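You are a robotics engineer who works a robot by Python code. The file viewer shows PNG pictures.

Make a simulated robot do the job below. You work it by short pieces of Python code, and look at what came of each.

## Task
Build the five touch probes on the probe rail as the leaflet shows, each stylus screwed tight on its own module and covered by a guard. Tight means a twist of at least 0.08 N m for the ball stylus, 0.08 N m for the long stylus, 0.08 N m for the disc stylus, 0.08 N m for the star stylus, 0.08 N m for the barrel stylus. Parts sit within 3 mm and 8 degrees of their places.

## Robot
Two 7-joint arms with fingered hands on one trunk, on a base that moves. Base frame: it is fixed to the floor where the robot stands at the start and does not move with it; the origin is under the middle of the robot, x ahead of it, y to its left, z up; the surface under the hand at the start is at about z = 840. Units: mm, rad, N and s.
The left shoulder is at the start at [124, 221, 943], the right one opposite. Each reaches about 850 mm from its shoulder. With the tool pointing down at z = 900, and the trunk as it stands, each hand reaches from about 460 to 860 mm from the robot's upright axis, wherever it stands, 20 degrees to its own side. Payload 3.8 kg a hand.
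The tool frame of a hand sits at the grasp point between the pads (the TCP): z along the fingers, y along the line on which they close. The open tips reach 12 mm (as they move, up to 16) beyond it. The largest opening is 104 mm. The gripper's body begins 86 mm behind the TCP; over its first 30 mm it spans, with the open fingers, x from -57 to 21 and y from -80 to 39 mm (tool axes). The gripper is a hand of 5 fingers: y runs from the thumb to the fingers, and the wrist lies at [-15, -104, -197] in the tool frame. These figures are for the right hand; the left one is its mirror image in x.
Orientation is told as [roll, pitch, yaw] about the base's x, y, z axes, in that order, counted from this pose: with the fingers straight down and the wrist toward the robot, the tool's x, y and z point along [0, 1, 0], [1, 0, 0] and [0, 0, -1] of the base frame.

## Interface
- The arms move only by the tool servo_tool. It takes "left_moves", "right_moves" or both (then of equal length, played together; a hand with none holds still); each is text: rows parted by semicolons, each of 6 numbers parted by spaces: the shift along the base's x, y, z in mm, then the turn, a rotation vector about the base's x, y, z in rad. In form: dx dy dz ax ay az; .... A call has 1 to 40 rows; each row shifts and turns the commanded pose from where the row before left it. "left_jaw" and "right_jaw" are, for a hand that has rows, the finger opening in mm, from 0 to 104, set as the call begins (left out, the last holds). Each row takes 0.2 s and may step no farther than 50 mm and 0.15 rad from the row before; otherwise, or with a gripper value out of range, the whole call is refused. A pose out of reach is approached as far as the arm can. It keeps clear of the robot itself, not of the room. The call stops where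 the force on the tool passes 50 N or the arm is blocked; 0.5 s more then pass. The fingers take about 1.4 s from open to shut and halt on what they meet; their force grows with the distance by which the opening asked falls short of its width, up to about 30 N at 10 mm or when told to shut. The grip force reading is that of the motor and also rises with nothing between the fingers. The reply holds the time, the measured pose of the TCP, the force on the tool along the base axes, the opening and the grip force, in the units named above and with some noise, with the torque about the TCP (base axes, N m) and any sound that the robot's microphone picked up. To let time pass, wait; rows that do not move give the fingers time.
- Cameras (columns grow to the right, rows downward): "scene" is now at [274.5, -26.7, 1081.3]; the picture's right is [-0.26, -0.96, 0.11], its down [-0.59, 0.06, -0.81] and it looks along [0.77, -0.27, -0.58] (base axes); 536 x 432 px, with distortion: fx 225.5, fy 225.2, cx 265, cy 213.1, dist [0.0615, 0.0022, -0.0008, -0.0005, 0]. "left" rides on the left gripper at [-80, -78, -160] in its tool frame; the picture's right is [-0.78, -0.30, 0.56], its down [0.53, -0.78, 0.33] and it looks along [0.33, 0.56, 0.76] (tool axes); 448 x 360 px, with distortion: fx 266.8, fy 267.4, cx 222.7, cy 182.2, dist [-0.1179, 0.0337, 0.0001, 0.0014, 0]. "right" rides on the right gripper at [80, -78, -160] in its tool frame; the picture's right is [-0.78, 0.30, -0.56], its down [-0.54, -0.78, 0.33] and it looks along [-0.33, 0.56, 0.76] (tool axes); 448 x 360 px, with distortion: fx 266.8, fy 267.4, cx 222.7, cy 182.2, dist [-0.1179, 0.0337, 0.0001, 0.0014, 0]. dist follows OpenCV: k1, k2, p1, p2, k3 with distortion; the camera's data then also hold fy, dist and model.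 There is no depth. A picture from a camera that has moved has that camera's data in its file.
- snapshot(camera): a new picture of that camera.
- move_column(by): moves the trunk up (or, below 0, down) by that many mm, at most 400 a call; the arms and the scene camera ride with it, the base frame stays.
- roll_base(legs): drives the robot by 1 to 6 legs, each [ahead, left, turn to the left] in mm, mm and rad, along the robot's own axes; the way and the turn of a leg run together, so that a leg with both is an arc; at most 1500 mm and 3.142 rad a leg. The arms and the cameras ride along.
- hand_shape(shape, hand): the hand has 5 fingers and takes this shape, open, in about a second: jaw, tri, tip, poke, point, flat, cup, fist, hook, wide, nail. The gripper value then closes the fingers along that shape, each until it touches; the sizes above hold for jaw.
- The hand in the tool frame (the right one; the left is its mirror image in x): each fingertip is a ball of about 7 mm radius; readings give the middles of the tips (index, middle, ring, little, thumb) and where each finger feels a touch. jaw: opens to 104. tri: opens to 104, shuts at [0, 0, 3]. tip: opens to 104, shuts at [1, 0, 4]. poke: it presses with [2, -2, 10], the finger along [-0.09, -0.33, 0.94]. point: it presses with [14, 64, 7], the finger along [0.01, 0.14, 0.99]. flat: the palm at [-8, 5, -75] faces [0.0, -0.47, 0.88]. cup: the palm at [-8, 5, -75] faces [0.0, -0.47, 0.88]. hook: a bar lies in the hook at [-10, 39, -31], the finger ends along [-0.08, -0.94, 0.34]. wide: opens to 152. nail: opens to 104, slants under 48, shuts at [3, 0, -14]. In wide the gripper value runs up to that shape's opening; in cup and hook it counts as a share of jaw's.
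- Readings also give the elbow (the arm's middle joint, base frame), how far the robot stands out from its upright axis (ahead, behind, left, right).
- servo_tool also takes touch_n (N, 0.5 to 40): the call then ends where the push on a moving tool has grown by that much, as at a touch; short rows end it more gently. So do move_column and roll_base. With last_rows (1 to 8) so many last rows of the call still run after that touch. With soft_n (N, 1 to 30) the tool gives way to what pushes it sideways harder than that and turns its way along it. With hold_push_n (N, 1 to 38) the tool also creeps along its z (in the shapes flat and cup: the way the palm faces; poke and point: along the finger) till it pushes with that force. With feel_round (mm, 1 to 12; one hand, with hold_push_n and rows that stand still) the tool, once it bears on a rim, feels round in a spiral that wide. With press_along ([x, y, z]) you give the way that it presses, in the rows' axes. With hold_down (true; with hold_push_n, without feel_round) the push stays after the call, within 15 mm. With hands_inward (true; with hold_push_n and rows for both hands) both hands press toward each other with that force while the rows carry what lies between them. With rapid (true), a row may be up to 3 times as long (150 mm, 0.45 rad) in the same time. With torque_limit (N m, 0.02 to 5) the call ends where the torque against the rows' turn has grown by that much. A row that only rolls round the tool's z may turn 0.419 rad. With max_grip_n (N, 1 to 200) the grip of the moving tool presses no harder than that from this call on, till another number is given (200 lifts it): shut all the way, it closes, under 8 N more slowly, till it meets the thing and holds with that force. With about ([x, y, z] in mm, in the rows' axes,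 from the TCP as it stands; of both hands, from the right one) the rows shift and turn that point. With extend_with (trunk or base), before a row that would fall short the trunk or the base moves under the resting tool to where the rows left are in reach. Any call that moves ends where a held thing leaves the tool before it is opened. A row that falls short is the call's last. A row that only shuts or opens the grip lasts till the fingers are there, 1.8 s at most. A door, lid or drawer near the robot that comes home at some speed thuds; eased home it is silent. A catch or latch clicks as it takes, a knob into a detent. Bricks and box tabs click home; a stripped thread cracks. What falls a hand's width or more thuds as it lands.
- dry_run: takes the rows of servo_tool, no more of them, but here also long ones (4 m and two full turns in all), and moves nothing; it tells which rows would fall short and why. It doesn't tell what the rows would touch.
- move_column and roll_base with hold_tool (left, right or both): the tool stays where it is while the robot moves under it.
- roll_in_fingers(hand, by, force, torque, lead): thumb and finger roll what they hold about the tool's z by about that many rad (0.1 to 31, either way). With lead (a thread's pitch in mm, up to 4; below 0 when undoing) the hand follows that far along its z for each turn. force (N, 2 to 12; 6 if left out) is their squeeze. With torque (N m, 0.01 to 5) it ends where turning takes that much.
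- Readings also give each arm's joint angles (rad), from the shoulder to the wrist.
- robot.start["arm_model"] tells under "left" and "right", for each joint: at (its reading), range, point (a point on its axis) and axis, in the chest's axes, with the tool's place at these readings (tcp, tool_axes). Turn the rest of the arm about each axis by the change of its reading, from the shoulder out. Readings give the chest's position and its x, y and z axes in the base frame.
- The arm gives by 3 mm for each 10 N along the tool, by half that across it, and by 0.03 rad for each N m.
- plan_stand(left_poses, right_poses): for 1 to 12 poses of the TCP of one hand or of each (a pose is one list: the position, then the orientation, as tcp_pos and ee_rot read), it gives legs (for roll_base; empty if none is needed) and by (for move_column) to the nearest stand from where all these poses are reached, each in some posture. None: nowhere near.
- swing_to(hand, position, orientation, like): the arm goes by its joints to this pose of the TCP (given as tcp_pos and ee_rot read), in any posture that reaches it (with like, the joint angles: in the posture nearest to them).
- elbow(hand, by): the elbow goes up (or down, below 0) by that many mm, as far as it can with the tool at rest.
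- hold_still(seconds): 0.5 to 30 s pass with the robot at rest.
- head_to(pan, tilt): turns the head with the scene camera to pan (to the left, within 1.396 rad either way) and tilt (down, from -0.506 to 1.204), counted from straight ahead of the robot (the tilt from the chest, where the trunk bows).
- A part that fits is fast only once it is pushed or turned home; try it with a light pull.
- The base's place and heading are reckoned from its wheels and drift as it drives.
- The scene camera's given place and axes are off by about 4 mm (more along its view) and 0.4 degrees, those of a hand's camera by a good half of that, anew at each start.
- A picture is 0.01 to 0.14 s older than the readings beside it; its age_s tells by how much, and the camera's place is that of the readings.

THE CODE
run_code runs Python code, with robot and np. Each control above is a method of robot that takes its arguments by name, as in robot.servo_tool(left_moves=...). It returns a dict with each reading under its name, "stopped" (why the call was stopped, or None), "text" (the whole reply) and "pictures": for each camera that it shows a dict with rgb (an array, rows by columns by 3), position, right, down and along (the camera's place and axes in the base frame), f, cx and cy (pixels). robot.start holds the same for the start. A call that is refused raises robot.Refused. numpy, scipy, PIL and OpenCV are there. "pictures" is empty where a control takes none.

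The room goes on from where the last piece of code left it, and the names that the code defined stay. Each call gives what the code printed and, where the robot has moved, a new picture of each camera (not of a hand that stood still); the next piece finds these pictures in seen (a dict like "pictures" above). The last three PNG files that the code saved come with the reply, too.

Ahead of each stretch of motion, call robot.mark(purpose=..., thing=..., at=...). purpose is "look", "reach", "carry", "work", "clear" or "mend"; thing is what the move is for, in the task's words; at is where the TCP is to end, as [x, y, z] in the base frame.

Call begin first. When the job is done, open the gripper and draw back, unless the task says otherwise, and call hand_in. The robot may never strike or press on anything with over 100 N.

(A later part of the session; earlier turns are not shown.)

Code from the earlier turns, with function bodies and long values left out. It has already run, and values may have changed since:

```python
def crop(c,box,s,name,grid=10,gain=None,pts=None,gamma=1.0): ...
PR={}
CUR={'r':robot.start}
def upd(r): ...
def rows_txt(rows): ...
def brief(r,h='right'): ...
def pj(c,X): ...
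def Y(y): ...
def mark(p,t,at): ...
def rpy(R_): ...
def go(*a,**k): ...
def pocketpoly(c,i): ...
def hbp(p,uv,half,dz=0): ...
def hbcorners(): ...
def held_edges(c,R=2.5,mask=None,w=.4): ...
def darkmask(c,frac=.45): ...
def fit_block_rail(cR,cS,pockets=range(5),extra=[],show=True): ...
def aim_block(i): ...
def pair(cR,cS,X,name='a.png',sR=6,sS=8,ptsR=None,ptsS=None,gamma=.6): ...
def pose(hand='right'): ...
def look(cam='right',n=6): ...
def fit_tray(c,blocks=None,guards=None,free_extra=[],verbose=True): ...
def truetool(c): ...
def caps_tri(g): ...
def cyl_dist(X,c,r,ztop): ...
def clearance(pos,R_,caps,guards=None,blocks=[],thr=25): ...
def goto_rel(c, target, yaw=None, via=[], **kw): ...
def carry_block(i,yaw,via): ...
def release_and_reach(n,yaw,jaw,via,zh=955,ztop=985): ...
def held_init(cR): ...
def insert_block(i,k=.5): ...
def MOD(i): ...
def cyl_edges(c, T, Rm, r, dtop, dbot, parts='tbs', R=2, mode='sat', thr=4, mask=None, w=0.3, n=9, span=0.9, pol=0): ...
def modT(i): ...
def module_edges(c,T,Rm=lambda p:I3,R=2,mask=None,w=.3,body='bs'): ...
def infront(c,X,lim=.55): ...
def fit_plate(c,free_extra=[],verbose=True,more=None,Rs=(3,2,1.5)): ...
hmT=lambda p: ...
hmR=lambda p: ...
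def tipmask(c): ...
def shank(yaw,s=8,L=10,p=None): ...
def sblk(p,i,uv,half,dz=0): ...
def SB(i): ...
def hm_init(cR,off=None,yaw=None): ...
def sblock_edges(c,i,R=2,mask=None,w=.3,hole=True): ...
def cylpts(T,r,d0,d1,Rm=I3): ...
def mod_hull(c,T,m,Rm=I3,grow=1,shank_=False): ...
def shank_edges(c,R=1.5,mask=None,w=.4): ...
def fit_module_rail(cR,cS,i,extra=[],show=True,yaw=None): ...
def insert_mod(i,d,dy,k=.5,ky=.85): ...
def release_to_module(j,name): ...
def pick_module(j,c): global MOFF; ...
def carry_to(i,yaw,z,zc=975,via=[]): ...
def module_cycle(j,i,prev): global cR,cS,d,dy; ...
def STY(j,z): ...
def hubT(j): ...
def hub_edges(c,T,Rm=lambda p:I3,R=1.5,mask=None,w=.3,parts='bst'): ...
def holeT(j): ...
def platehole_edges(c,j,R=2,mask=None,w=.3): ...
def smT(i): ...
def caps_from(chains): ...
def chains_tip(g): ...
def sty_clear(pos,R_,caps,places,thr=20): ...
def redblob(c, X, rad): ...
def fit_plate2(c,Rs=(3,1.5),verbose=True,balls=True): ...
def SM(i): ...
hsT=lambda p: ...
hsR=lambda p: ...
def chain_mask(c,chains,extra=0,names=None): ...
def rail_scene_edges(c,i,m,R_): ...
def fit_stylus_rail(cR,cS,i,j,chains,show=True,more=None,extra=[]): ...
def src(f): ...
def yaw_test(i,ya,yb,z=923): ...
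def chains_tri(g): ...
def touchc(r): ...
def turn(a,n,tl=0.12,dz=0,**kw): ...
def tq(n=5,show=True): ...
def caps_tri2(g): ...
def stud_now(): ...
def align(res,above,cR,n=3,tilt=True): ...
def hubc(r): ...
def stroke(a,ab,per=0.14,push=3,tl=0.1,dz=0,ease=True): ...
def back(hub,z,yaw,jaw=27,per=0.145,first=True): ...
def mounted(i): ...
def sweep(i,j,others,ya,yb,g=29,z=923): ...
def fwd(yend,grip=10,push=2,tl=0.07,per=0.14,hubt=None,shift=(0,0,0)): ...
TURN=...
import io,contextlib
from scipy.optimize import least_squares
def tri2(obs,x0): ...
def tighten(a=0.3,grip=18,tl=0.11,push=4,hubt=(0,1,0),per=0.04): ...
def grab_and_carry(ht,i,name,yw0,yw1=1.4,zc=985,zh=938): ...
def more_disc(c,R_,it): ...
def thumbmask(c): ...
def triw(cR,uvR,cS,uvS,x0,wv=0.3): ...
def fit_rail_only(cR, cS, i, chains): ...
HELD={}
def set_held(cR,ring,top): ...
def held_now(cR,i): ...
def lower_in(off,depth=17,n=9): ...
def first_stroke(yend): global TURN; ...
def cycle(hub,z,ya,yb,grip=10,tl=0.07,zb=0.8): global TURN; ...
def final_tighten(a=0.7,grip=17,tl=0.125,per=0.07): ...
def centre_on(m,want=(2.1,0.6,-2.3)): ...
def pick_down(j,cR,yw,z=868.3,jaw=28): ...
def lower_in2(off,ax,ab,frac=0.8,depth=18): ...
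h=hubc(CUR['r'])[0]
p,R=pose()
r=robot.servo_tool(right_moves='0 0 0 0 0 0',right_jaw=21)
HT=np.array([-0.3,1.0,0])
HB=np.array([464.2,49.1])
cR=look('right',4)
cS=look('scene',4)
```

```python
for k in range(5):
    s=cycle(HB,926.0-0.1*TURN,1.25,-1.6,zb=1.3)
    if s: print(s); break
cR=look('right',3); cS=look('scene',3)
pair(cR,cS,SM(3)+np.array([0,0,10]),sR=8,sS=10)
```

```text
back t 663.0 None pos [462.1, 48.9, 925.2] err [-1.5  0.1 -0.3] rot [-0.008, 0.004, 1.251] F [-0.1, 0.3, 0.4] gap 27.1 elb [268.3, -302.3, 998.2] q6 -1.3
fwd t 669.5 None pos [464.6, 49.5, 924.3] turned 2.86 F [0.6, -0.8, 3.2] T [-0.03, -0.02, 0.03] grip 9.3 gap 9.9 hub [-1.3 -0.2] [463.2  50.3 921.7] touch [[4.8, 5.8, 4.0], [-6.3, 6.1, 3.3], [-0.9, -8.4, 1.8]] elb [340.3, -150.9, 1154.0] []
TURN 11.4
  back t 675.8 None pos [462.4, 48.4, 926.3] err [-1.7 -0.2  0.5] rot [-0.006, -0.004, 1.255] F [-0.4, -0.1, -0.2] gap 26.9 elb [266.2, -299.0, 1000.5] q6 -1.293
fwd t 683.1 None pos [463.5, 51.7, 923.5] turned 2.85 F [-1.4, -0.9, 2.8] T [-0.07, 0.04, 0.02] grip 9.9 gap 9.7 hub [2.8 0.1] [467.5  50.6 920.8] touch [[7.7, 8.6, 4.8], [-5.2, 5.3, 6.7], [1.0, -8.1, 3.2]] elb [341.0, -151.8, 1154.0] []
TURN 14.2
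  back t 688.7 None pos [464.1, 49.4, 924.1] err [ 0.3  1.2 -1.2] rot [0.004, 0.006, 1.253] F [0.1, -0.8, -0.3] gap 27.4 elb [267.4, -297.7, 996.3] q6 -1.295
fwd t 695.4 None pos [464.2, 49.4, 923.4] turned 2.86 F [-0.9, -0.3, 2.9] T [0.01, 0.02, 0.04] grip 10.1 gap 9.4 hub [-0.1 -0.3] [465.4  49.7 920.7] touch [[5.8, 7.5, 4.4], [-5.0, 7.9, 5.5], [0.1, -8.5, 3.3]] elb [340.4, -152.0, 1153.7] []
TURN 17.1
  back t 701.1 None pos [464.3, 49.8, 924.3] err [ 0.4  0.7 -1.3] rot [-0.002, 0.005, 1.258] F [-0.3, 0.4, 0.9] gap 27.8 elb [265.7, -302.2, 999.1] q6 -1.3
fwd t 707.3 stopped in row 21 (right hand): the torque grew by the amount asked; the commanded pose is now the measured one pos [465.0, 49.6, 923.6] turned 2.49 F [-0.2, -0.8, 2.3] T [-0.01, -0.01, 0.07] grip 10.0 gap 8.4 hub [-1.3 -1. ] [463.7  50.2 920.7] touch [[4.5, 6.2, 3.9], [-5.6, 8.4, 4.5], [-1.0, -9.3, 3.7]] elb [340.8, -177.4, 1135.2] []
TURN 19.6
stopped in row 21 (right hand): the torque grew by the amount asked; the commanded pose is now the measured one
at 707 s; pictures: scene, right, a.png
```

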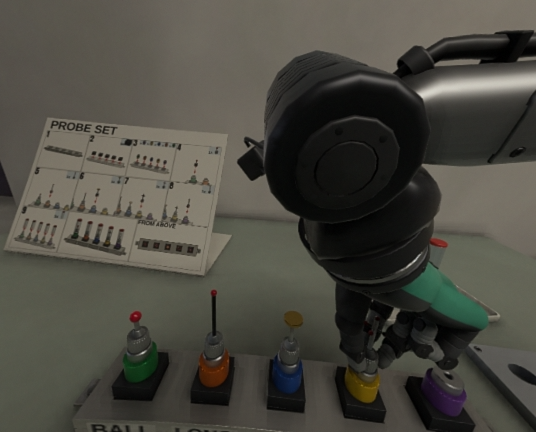

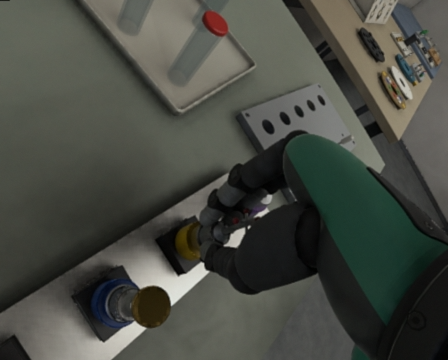

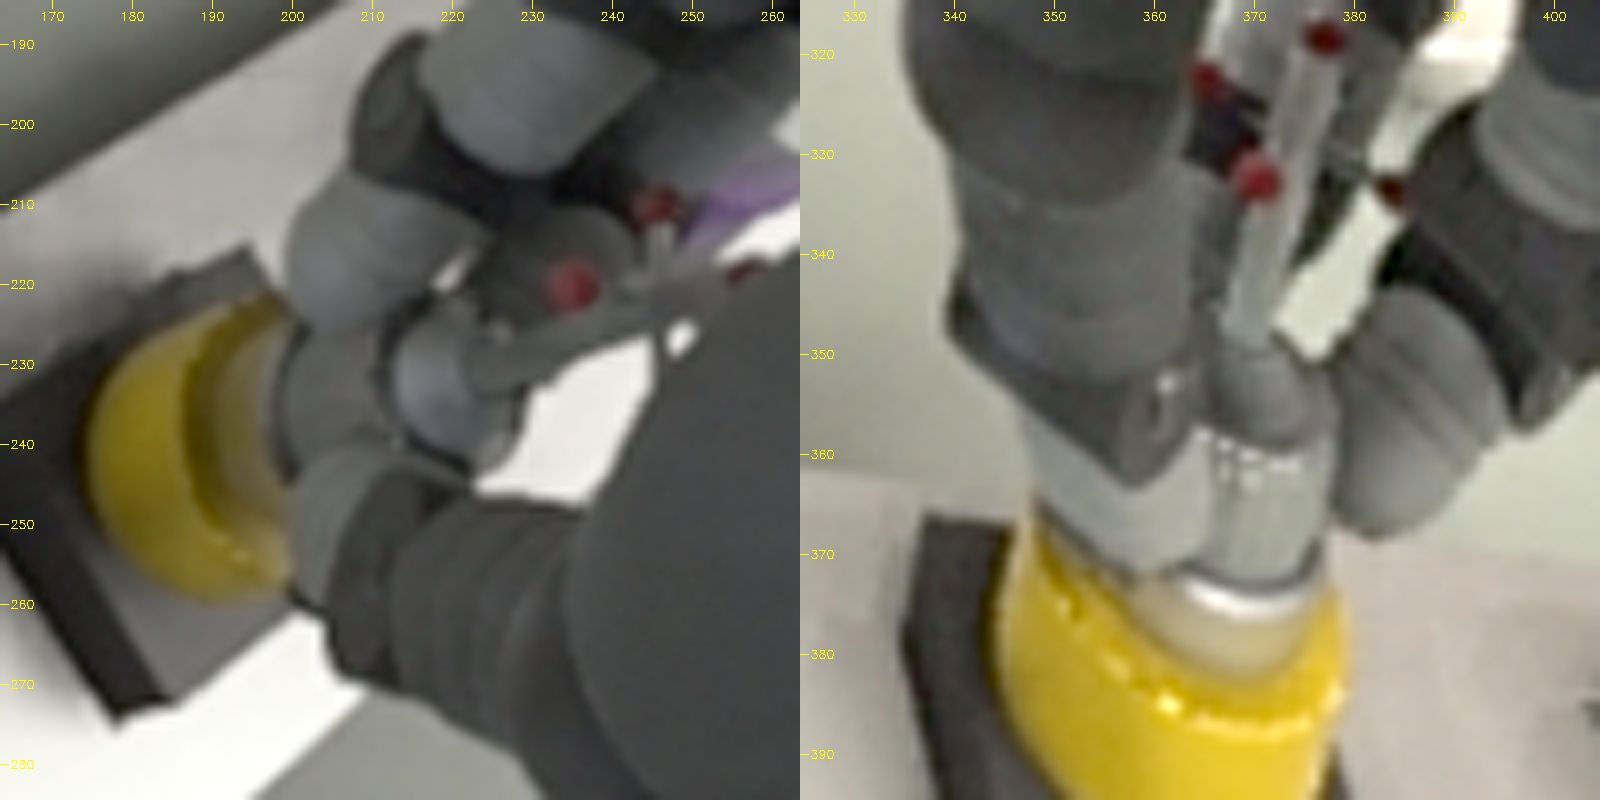

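```python
def regrip_measure(i,yaw=1.15,z=926.3):
    global HT
    HT=np.array([0.7,0.8,0])
    r=back(HB,z,yaw)
    cR=look('right',4); cS=look('scene',4)
    with contextlib.redirect_stdout(io.StringIO()): fit_stylus_rail(cR,cS,i,4,chains_tri(28))
    tt,Rt=truetool(cR); m=Rt.T@(SM(i)+[0,0,16.5]-tt); print('module axis in tool',m,pose()[0],tt,SM(i))
    print(robot.dry_run(right_moves=rows_txt([np.r_[0,0,0,0,0,-0.07]]*10))['text'][:40])
    return m
SOFF=np.array([0,0,-2.0])
m=regrip_measure(3)
```

```text
back t 712.3 None pos [465.2, 48.8, 922.9] err [-0.   0.3 -2.2] rot [-0.001, -0.004, 1.151] F [0.4, -0.3, 0.1] gap 27.3 elb [261.0, -303.2, 996.0] q6 -1.278
module axis in tool [ 2.32  0.26 -2.05] [464.5   48.39 924.07] [466.1   48.56 924.42] [464.08  49.74 909.97]
every row is in reach
right fingertips a
at 712 s; pictures: scene, right, a.png
```

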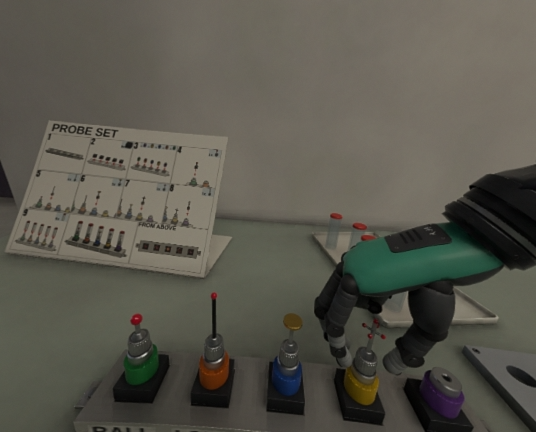

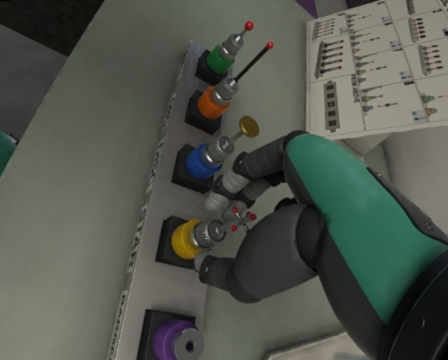

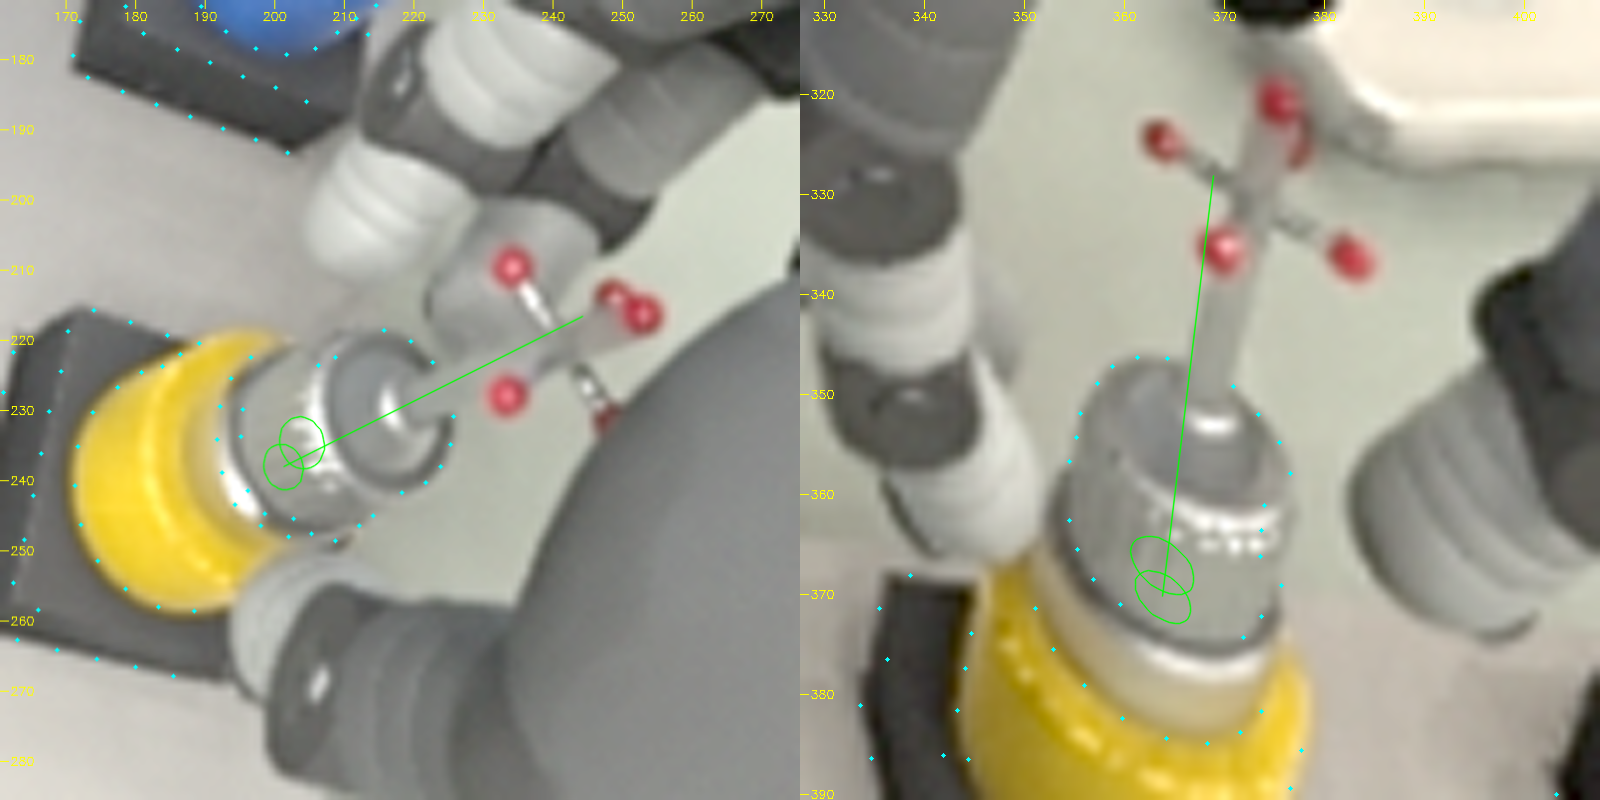

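```python
r=final_tighten(a=0.77)
cR=look('right',3); cS=look('scene',3)
pair(cR,cS,SM(3)+np.array([0,0,10]))
```

```text
closed: hub [1.4 0.3] touch [[6.7, 8.9, 5.7], [-4.7, 6.1, 3.6], [-0.9, -7.7, 2.7]] grip 9.6 T [0.01, 0.06, 0.0]
tighten stopped in row 8 (right hand): the torque grew by the amount asked; the commanded pose is now the measured one turned 0.48 T [0.06, -0.03, 0.15] F [-1.4, 0.3, 0.1] grip 17.2 hub [1.2 0.4] touch [[6.3, 7.4, 3.5], [-5.1, 5.5, 5.8], [-1.4, -8.4, 2.9]] [] t 716.4 718.1
at 718 s; pictures: scene, right, a.png
```

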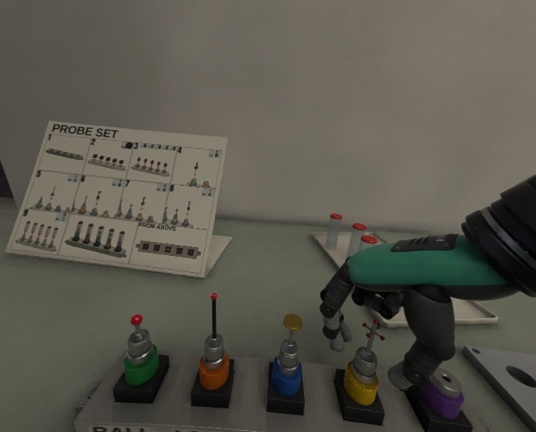

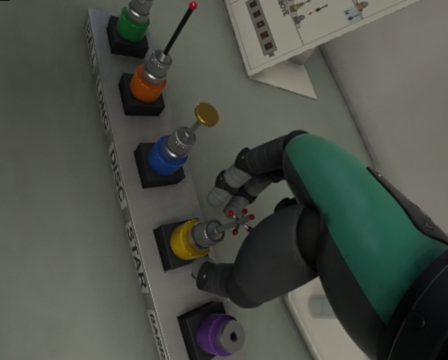

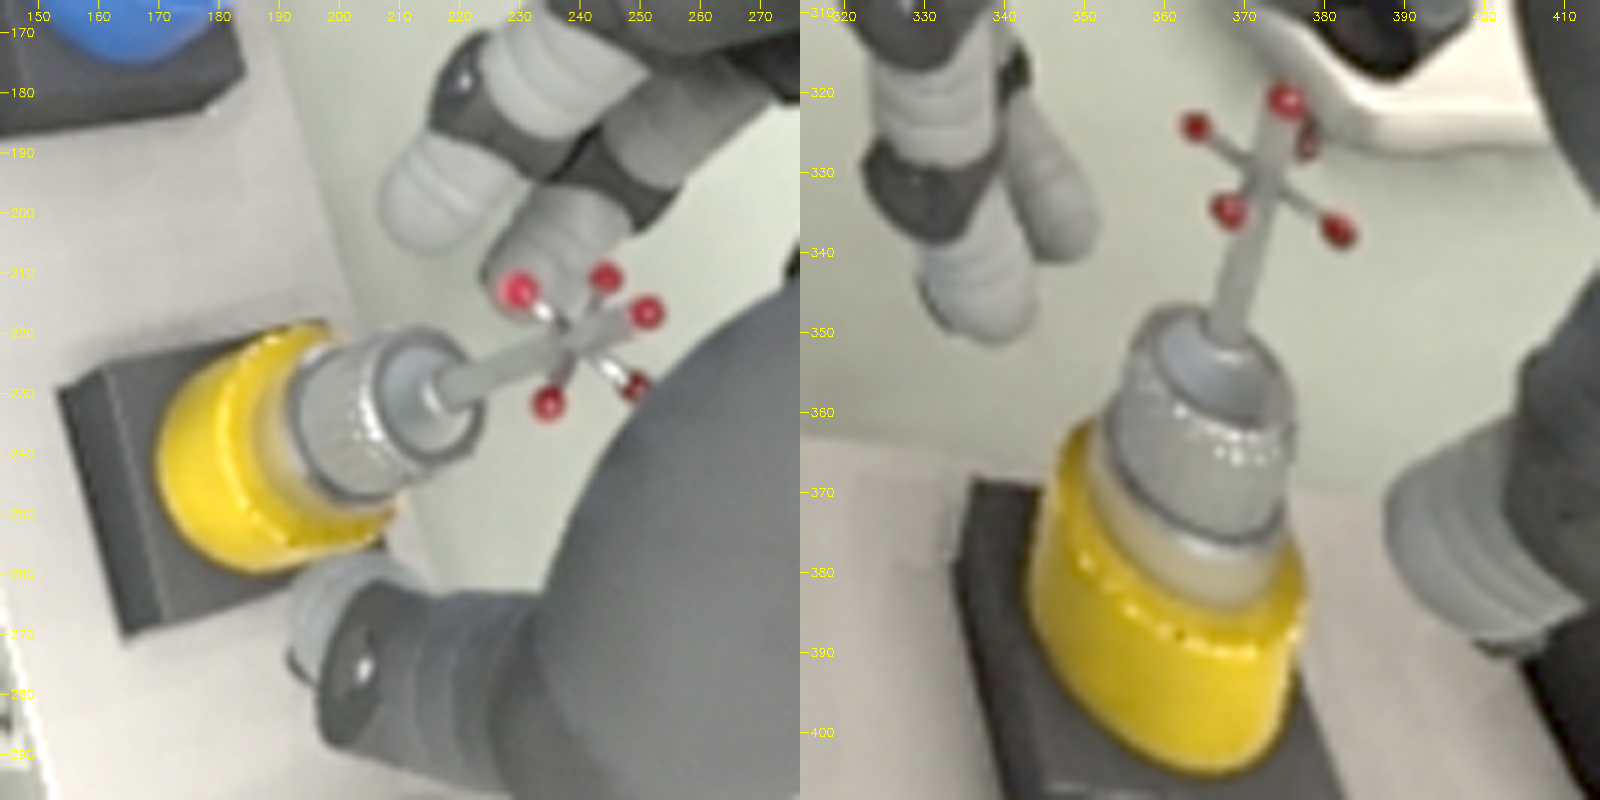

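```python
p,R=pose(); y0=rpy(R)[2]
print(robot.dry_run(right_moves=rows_txt([np.r_[0,0,70,0,0,0],np.r_[STY(2,0)[:2]-p[:2],0,0,0,0.6-y0],np.r_[0,0,866-p[2]-70,0,0,0]]))['text'][:60])
mark('reach','barrel stylus',STY(2,868).round().tolist())
r=go([(np.r_[p[:2],1000],Y(y0)),(STY(2,980),Y(0.6)),(STY(2,928),Y(0.6))],jaw=38,rad=16); upd(r)
cR=look('right',5); cS=look('scene',4)
fit_plate2(cR)
print(truetool(cR)[0],pose()[0],STY(2,0))
crop(cS,(200,275,490,425),4,'b.png',gamma=0.5)
crop(cR,(120,150,300,330),5,'c.png',gamma=0.6)
```

```text
every row is in reach
right fingertips at the last pose, as 
t 721.1 stopped None | pos [388.4, -256.1, 928.0] rot [0.002, 0.001, 0.598] F [-0.3, 0.5, -0.8] T [0.02, 0.0, -0.02] gap 38.4 grip 0.1
    right joints allow a turn about the tool's z of: [3.665, -0.873]
    elbow [70.9, -305.2, 896.7] q [2.485, 2.053, -1.286, 2.044, 2.053, -1.751, -0.422]
    true tool [ 387.9 -256.4  928.1] [0.0, 0.002, 0.597]
v129 [0.7994, 0.6039, 0.1469, 0.0006, -0.0007, 0.0004] +- [0.586, 0.622, 0.607, 0.002, 0.002, 0.002]
rms/max r 0.08/0.1
edges r0.13 r0.10 r0.10 r0.10
[ 388.8  -255.64  928.28] [ 387.88 -256.38  928.07] [ 388.04 -256.88    0.  ]
at 721 s; pictures: scene, right, b.png, c.png
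```

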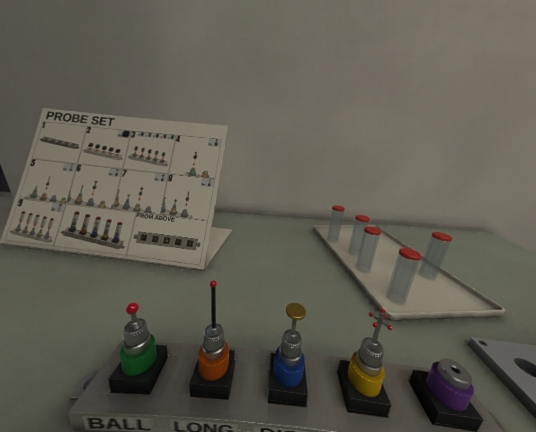

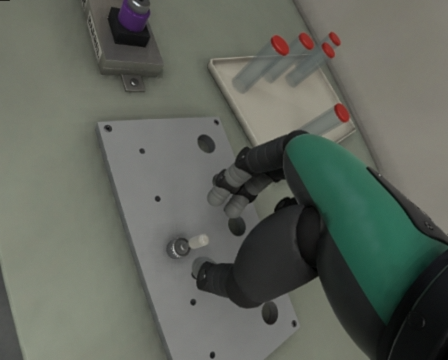

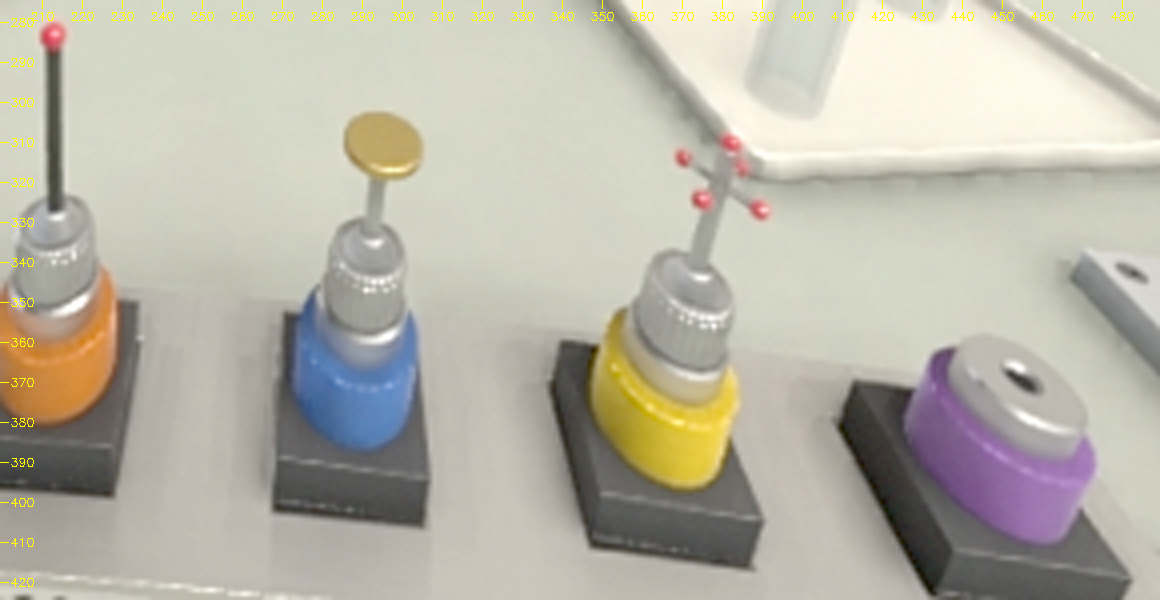

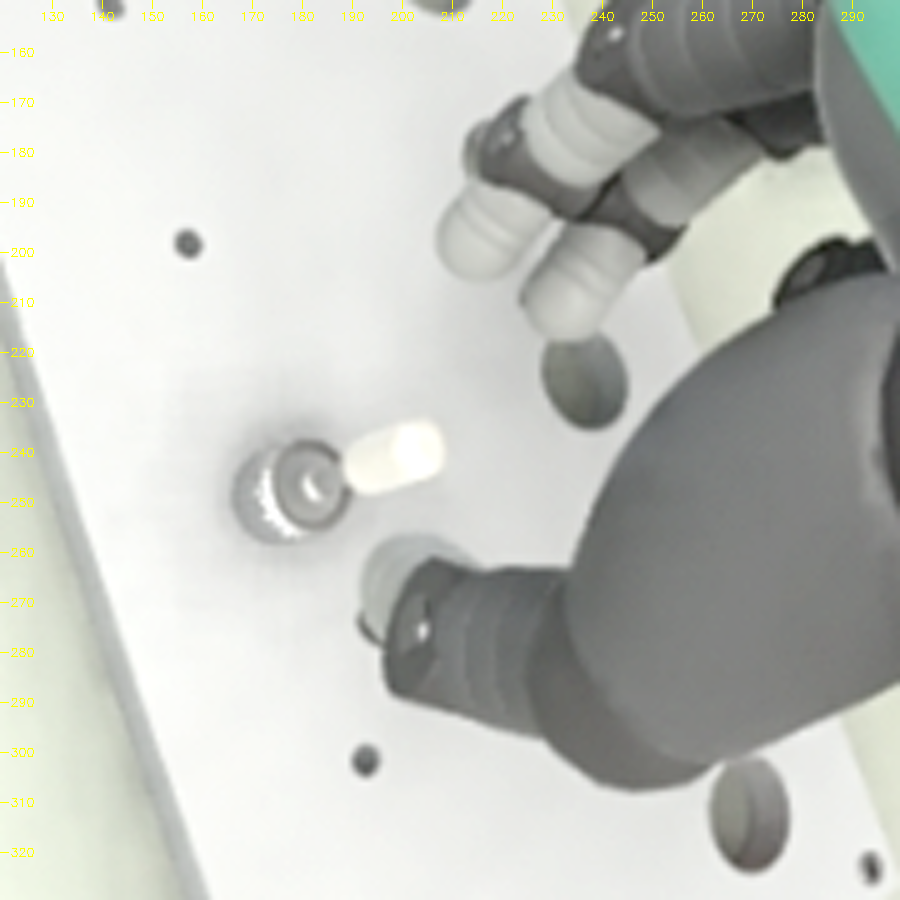

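```python
cR,ht=pick_down(2,cR,0.6,z=868.8,jaw=28)
```

```text
t 722.6 stopped None | pos [386.6, -258.1, 868.5] rot [0.002, 0.003, 0.598] F [0.4, 0.7, 0.3] T [0.01, 0.04, 0.0] gap 27.5 grip 0.0
    right joints allow a turn about the tool's z of: [1.222, -1.047]
    elbow [39.8, -280.3, 878.6] q [2.491, 2.201, -1.463, 2.138, 1.976, -1.634, -0.534]
    true tool [ 386.1 -259.4  868.3] [0.001, 0.002, 0.596]
v130 [0.651, 0.649, 0.094, 0.0005, -0.0006, 0.0004] +- [0.517, 0.57, 0.524, 0.002, 0.002, 0.002]
rms/max r 0.12/0.2
edges r0.23 r0.10 r0.12 r0.26
[ 386.89 -258.59  868.48] [ 386.14 -259.37  868.33] hub top in tool [ 0.78  1.91 -1.82]
at 723 s; pictures: scene, right, c.png
```

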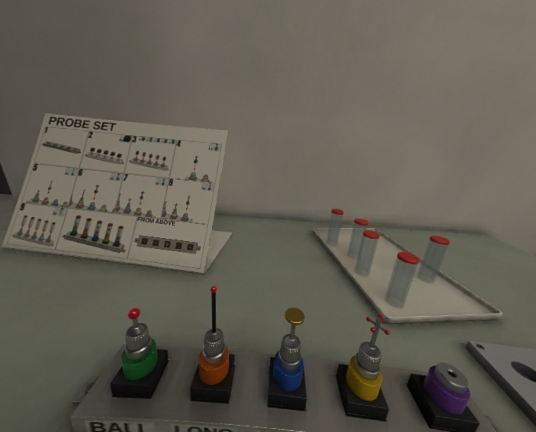

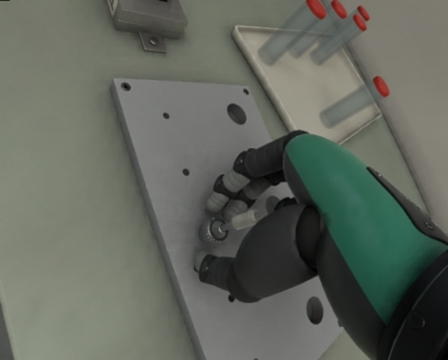

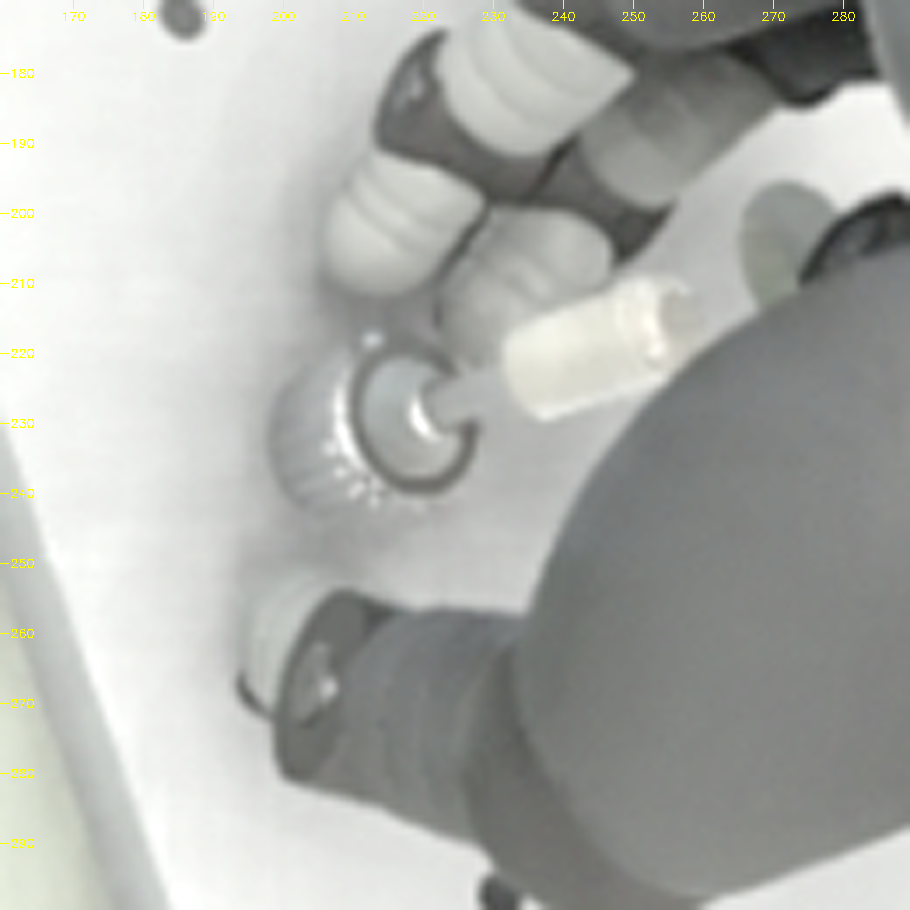

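```python
p0,R0=pose(); y0=rpy(R0)[2]
def yaw_test(i,ya,yb,z=925):
    P=SM(i).copy(); P[2]=z
    rows=[np.r_[0,0,110,0,0,0],np.r_[P[0]-p0[0],P[1]-p0[1],0,0,0,ya-y0],np.r_[0,0,z-p0[2]-110,0,0,0]]
    n=int(round(abs(yb-ya)/0.14))
    rows+=[np.r_[0,0,0,0,0,np.sign(yb-ya)*0.14]]*n
    r=robot.dry_run(right_moves=rows_txt(rows))
    print(i,ya,yb,'|',r['text'].split('\n')[0][:330])
yaw_test(4,1.9,-1.6); yaw_test(4,1.4,3.0); yaw_test(4,2.3,-1.0)
for ya,yb in ((1.9,0),(2.3,1.9),(2.7,2.3),(0,-1.6)): print(ya,yb,sweep(4,2,[(3,1)],ya,yb))
```

```text
4 1.9 -1.6 | right hand would fall short: row 24, 25, 26, 27, 28 (row 24: joint 1, 6 at its end (1 is at the shoulder); short by 1.0 mm and 0.07 rad; another posture of the arm reaches the last pose; with extend_with the robot looks for a place from which the rows are in reach)
4 1.4 3.0 | every row is in reach
4 2.3 -1.0 | every row is in reach
1.9 0 {'star': (13.6, 'middle', np.float64(1.63)), 'barrel': (13.0, 'middle', np.float64(1.9))}
2.3 1.9 {'star': (8.8, 'little', np.float64(2.3)), 'barrel': (13.0, 'middle', np.float64(2.3))}
2.7 2.3 {'star': (2.2, 'little', np.float64(2.64)), 'barrel': (13.0, 'middle', np.float64(2.7))}
0 -1.6 {'star': (12.0, 'thumb', np.float64(-1.6)), 'barrel': (13.0, 'middle', np.float64(0.0))}
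at 723 s; pictures: scene
```

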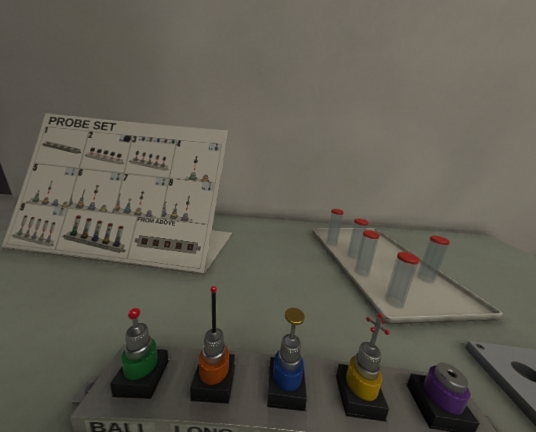

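```python
ht2=ht.copy(); ht2[1]=1.2; ht2[0]=0.5
r=grab_and_carry(ht2,4,'barrel stylus',0.6,yw1=1.6,zc=965,zh=936)
PLATE_S=[]
cR=look('right',5); cS=look('scene',5)
SOFF=np.array([0,0,-3.5])
res=fit_stylus_rail(cR,cS,4,4,chains_tri(12))
pair(cR,cS,SM(4)+np.array([0,0,28]),name='b.png',sR=8,sS=8)
print(res,PR['hs'],PR['sm4'],SM(4),truetool(cR)[0],pose()[0])
```

```text
t 724.6 stopped None | pos [385.8, -257.5, 866.6] rot [0.003, 0.0, 0.594] F [0.3, 0.3, 0.5] T [-0.01, 0.01, -0.02] gap 17.0 grip 8.3
    right_mean force: [0.08, 0.17, -0.09]
    right_touch: [[5.3, 9.6, 3.1], [-5.7, 8.6, 3.0], -, -, [-0.5, -5.2, 2.4]]
    right joints allow a turn about the tool's z of: [1.047, -1.047]
(array([-0.8 ,  2.25,  3.3 ]), np.float64(14.305888604444718))
t 727.6 stopped None | pos [450.0, -25.7, 937.4] rot [0.002, 0.001, 1.605] F [0.5, -0.4, -0.7] T [0.05, -0.02, 0.01] gap 11.6 grip 9.0
    right_touch: [[4.5, 7.6, 3.9], [-5.6, 8.8, 4.5], -, -, [-0.6, -6.2, 3.2]]
    right joints allow a turn about the tool's z of: [2.443, -1.396]
    elbow [245.3, -310.2, 977.1] q [2.313, 1.4, -1.311, 2.082, 2.389, -1.569, -0.714]
    true tool [449.7 -25.6 937.1] [0.001, 0.002, 1.604]
v131 [1.5175, 0.9401, -0.6817, 0.0003, -0.0005, 0.0] +- [0.587, 0.606, 1.048, 0.002, 0.002, 0.002]
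hs [450.8429, -24.581, 941.1498, 0.0058, 0.012] +- [0.97, 1.04, 1.687, 0.056, 0.052]
sm4 [-0.1693, -0.2851, 1.1345] +- [0.235, 0.273, 0.323]
rms/max 
edges r0.28 r0.65 r1.01 r0.44 r0.09 r0.08 r0.83 r0.52 r0.34 r0.44 r0.28 r0.78 s0.59 s0.53 s0.35 s0.59 s0.23 s0.74 s0.39 s0.22 s0.62 s0.54 s0.29 s0.25 s0.32 s0.45 s0.82 r0.25 r0.65 r0.58
to go [ -0.36   0.97 -10.44] tilt [0.006, 0.012] hub top in tool [ 0.49  0.02 -4.64]
[ -0.36   0.97 -10.44] [450.84 -24.58 941.15   0.01   0.01] [-0.17 -0.29  1.13] [450.23 -23.49 910.01] [451.33 -24.59 936.51] [449.73 -25.58 937.13]
at 728 s; pictures: scene, right, a.png, b.png
```

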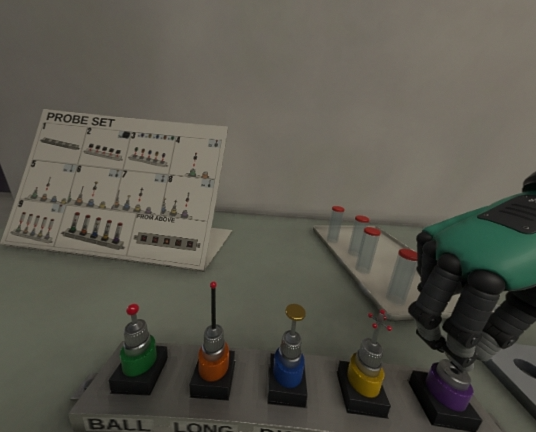

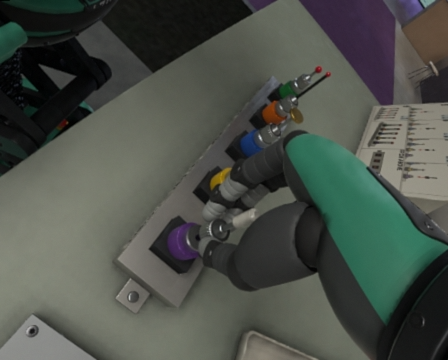

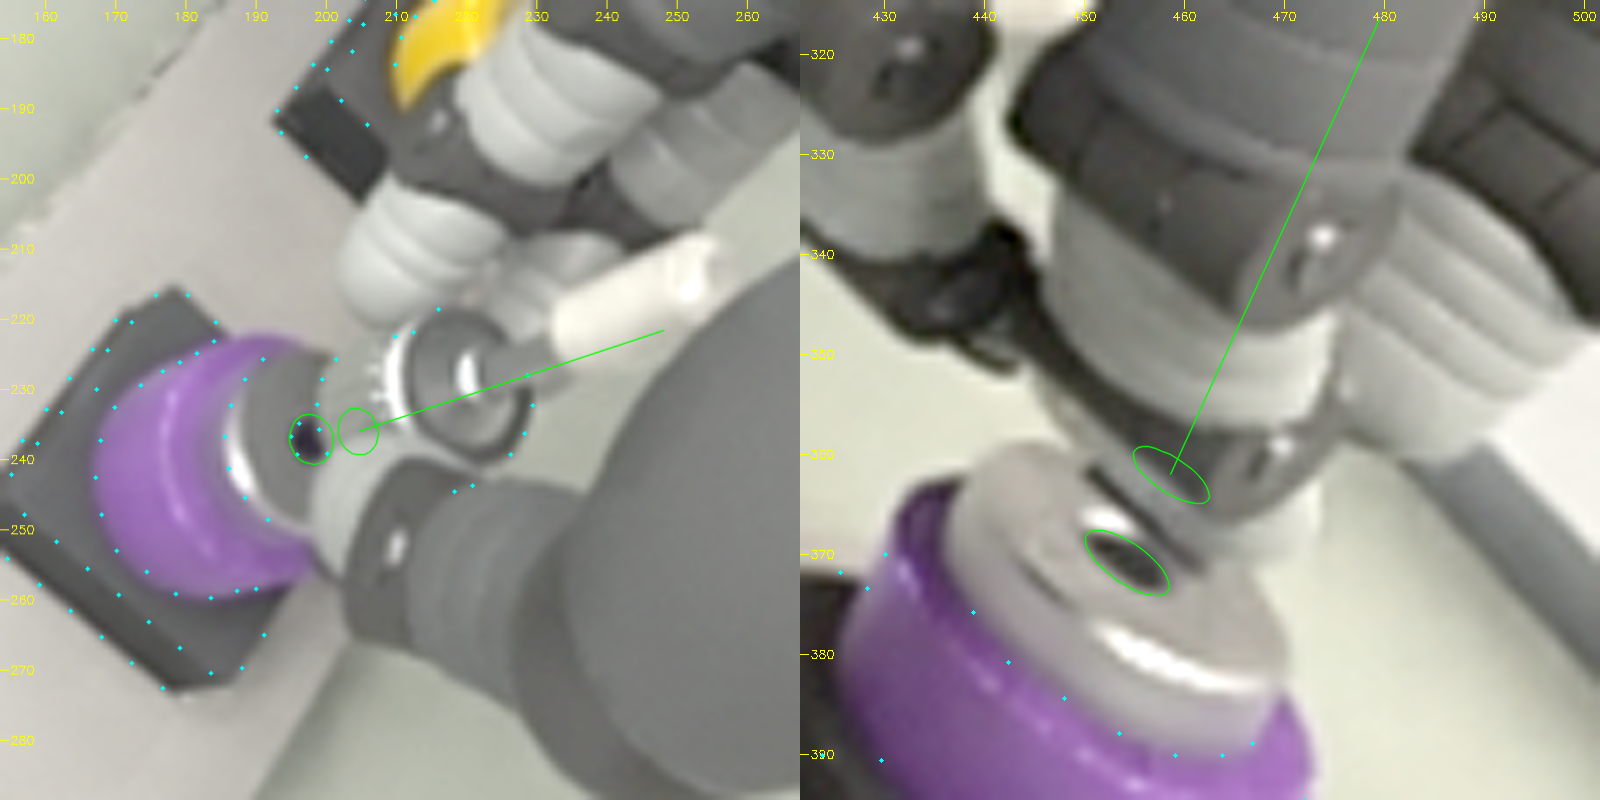

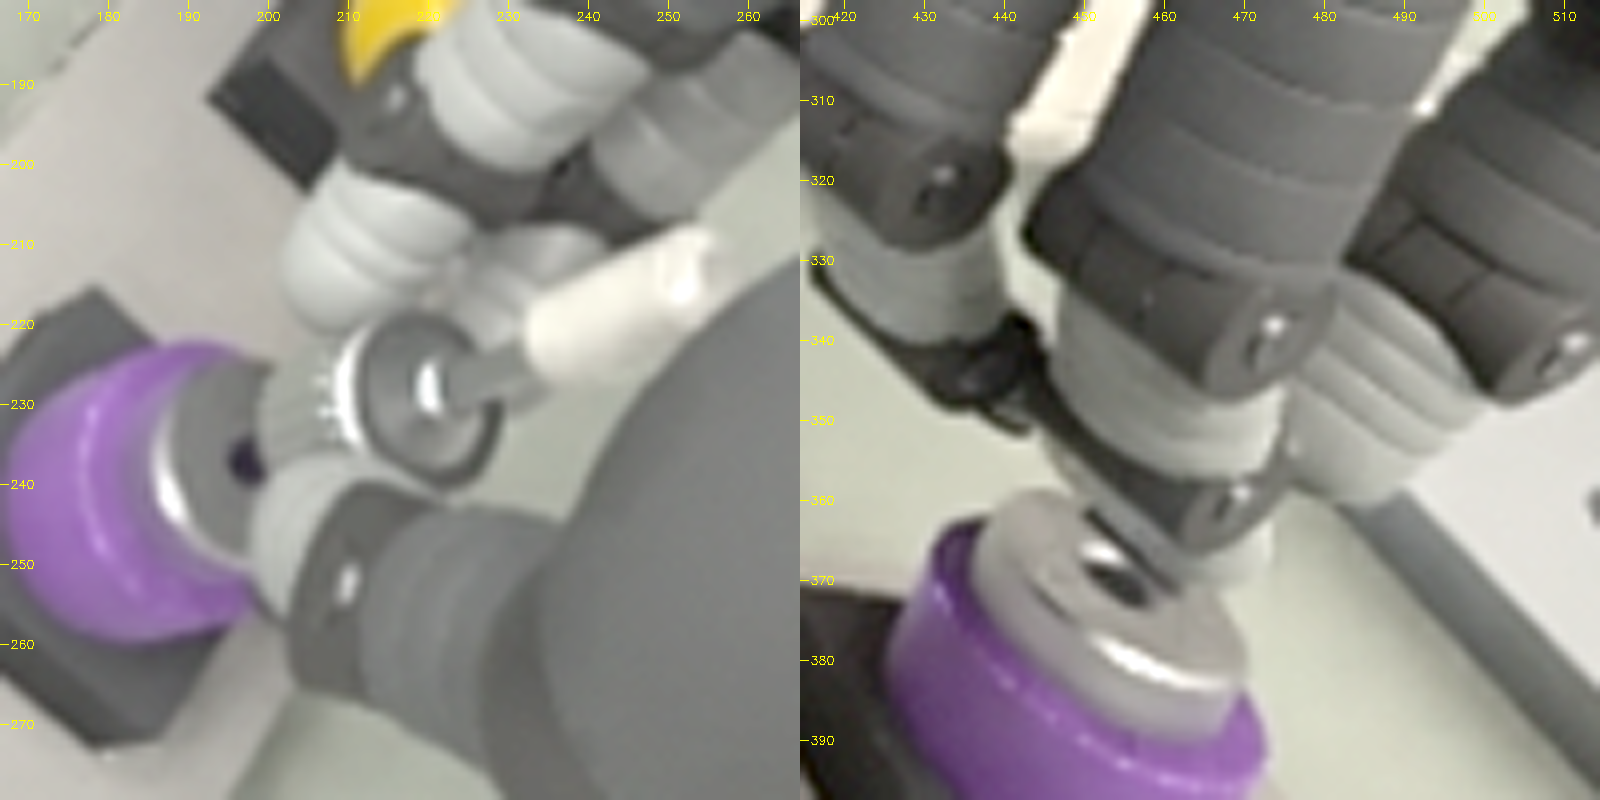

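```python
tt,Rt=truetool(cR)
def ring_from_R(cR,uv,ztool):
    tt,Rt=truetool(cR)
    s=least_squares(lambda q:np.ravel(pj(cR,tt+Rt@np.r_[q,ztool]))-np.array(uv),[0,1]); return np.r_[s.x,ztool]
HELD['ring']=ring_from_R(cR,(220.25,229.5),-4.3); a_=np.array([0.025,0.04,-1]); HELD['ax']=a_/np.linalg.norm(a_); print(HELD)
off,ax,ab=held_now(cR,4)
r=lower_in2(off,ax,ab)
cR=look('right',4); cS=look('scene',4)
with contextlib.redirect_stdout(io.StringIO()): fit_stylus_rail(cR,cS,4,4,chains_tri(12))
off,ax,ab=held_now(cR,4)
if np.hypot(*off[:2])<2.2:
    rows=[np.r_[off[0]/2,off[1]/2,-1,0,0,0]]*2+[np.r_[0,0,-1.5,0,0,0]]*7
    r=robot.servo_tool(right_moves=rows_txt(rows),touch_n=2.5); upd(r); brief(r); print(r['right_elbow'])
    cR=look('right',4); cS=look('scene',4)
    with contextlib.redirect_stdout(io.StringIO()): fit_stylus_rail(cR,cS,4,4,chains_tri(12))
    off,ax,ab=held_now(cR,4); print(truetool(cR)[0],pose()[0])
    print(robot.dry_run(right_moves=rows_txt([np.r_[0,0,0,0,0,-0.14]]*22))['text'][:200])
    pair(cR,cS,SM(4)+np.array([0,0,10]),name='b.png',sR=8,sS=10)
```

```text
{'ring': array([ 0.39,  1.33, -4.3 ]), 'ax': array([ 0.02,  0.04, -1.  ])}
stud to hole [ -1.21   0.62 -10.12] axis [-0.03  0.04  1.  ] hub gap 16.10
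stud to hole [-0.08  0.72 -5.19] axis [-0.01  0.01  1.  ] hub gap 11.19
t 730.0 stopped stopped in row 6 (right hand): the force on the tool changed by as much as was asked; the commanded pose now lies on the row's line, as far along as the tool got | pos [449.5, -23.9, 926.3] rot [0.017, -0.032, 1.603] F [-0.7, 0.1, -0.3] T [0.01, -0.01, -0.01] gap 13.5 grip 9.4
    right_touch: [[5.1, 7.7, 3.1], [-6.0, 9.1, 3.3], -, -, [-1.5, -6.9, 1.7]]
    right joints allow a turn about the tool's z of: [2.443, -1.571]
    stopped in row 6 (right hand): the force on the tool changed by as much as was asked; the commanded pose now lies on the row's line, as far along as the tool got
[235.9, -313.2, 971.4]
stud to hole [0.23 0.5  0.1 ] axis [-0.01  0.01  1.  ] hub gap 5.90
[450.35 -24.31 926.17] [448.91 -24.52 926.22]
right hand would fall short: row 11, 12, 14, 21, 22 (row 11: joint 4 at its end (1 is at the shoulder); short by 2.0 mm and 0.07 rad; another posture of the arm reaches the last pose; with extend_with
at 730 s; pictures: scene, right, a.png, b.png
```

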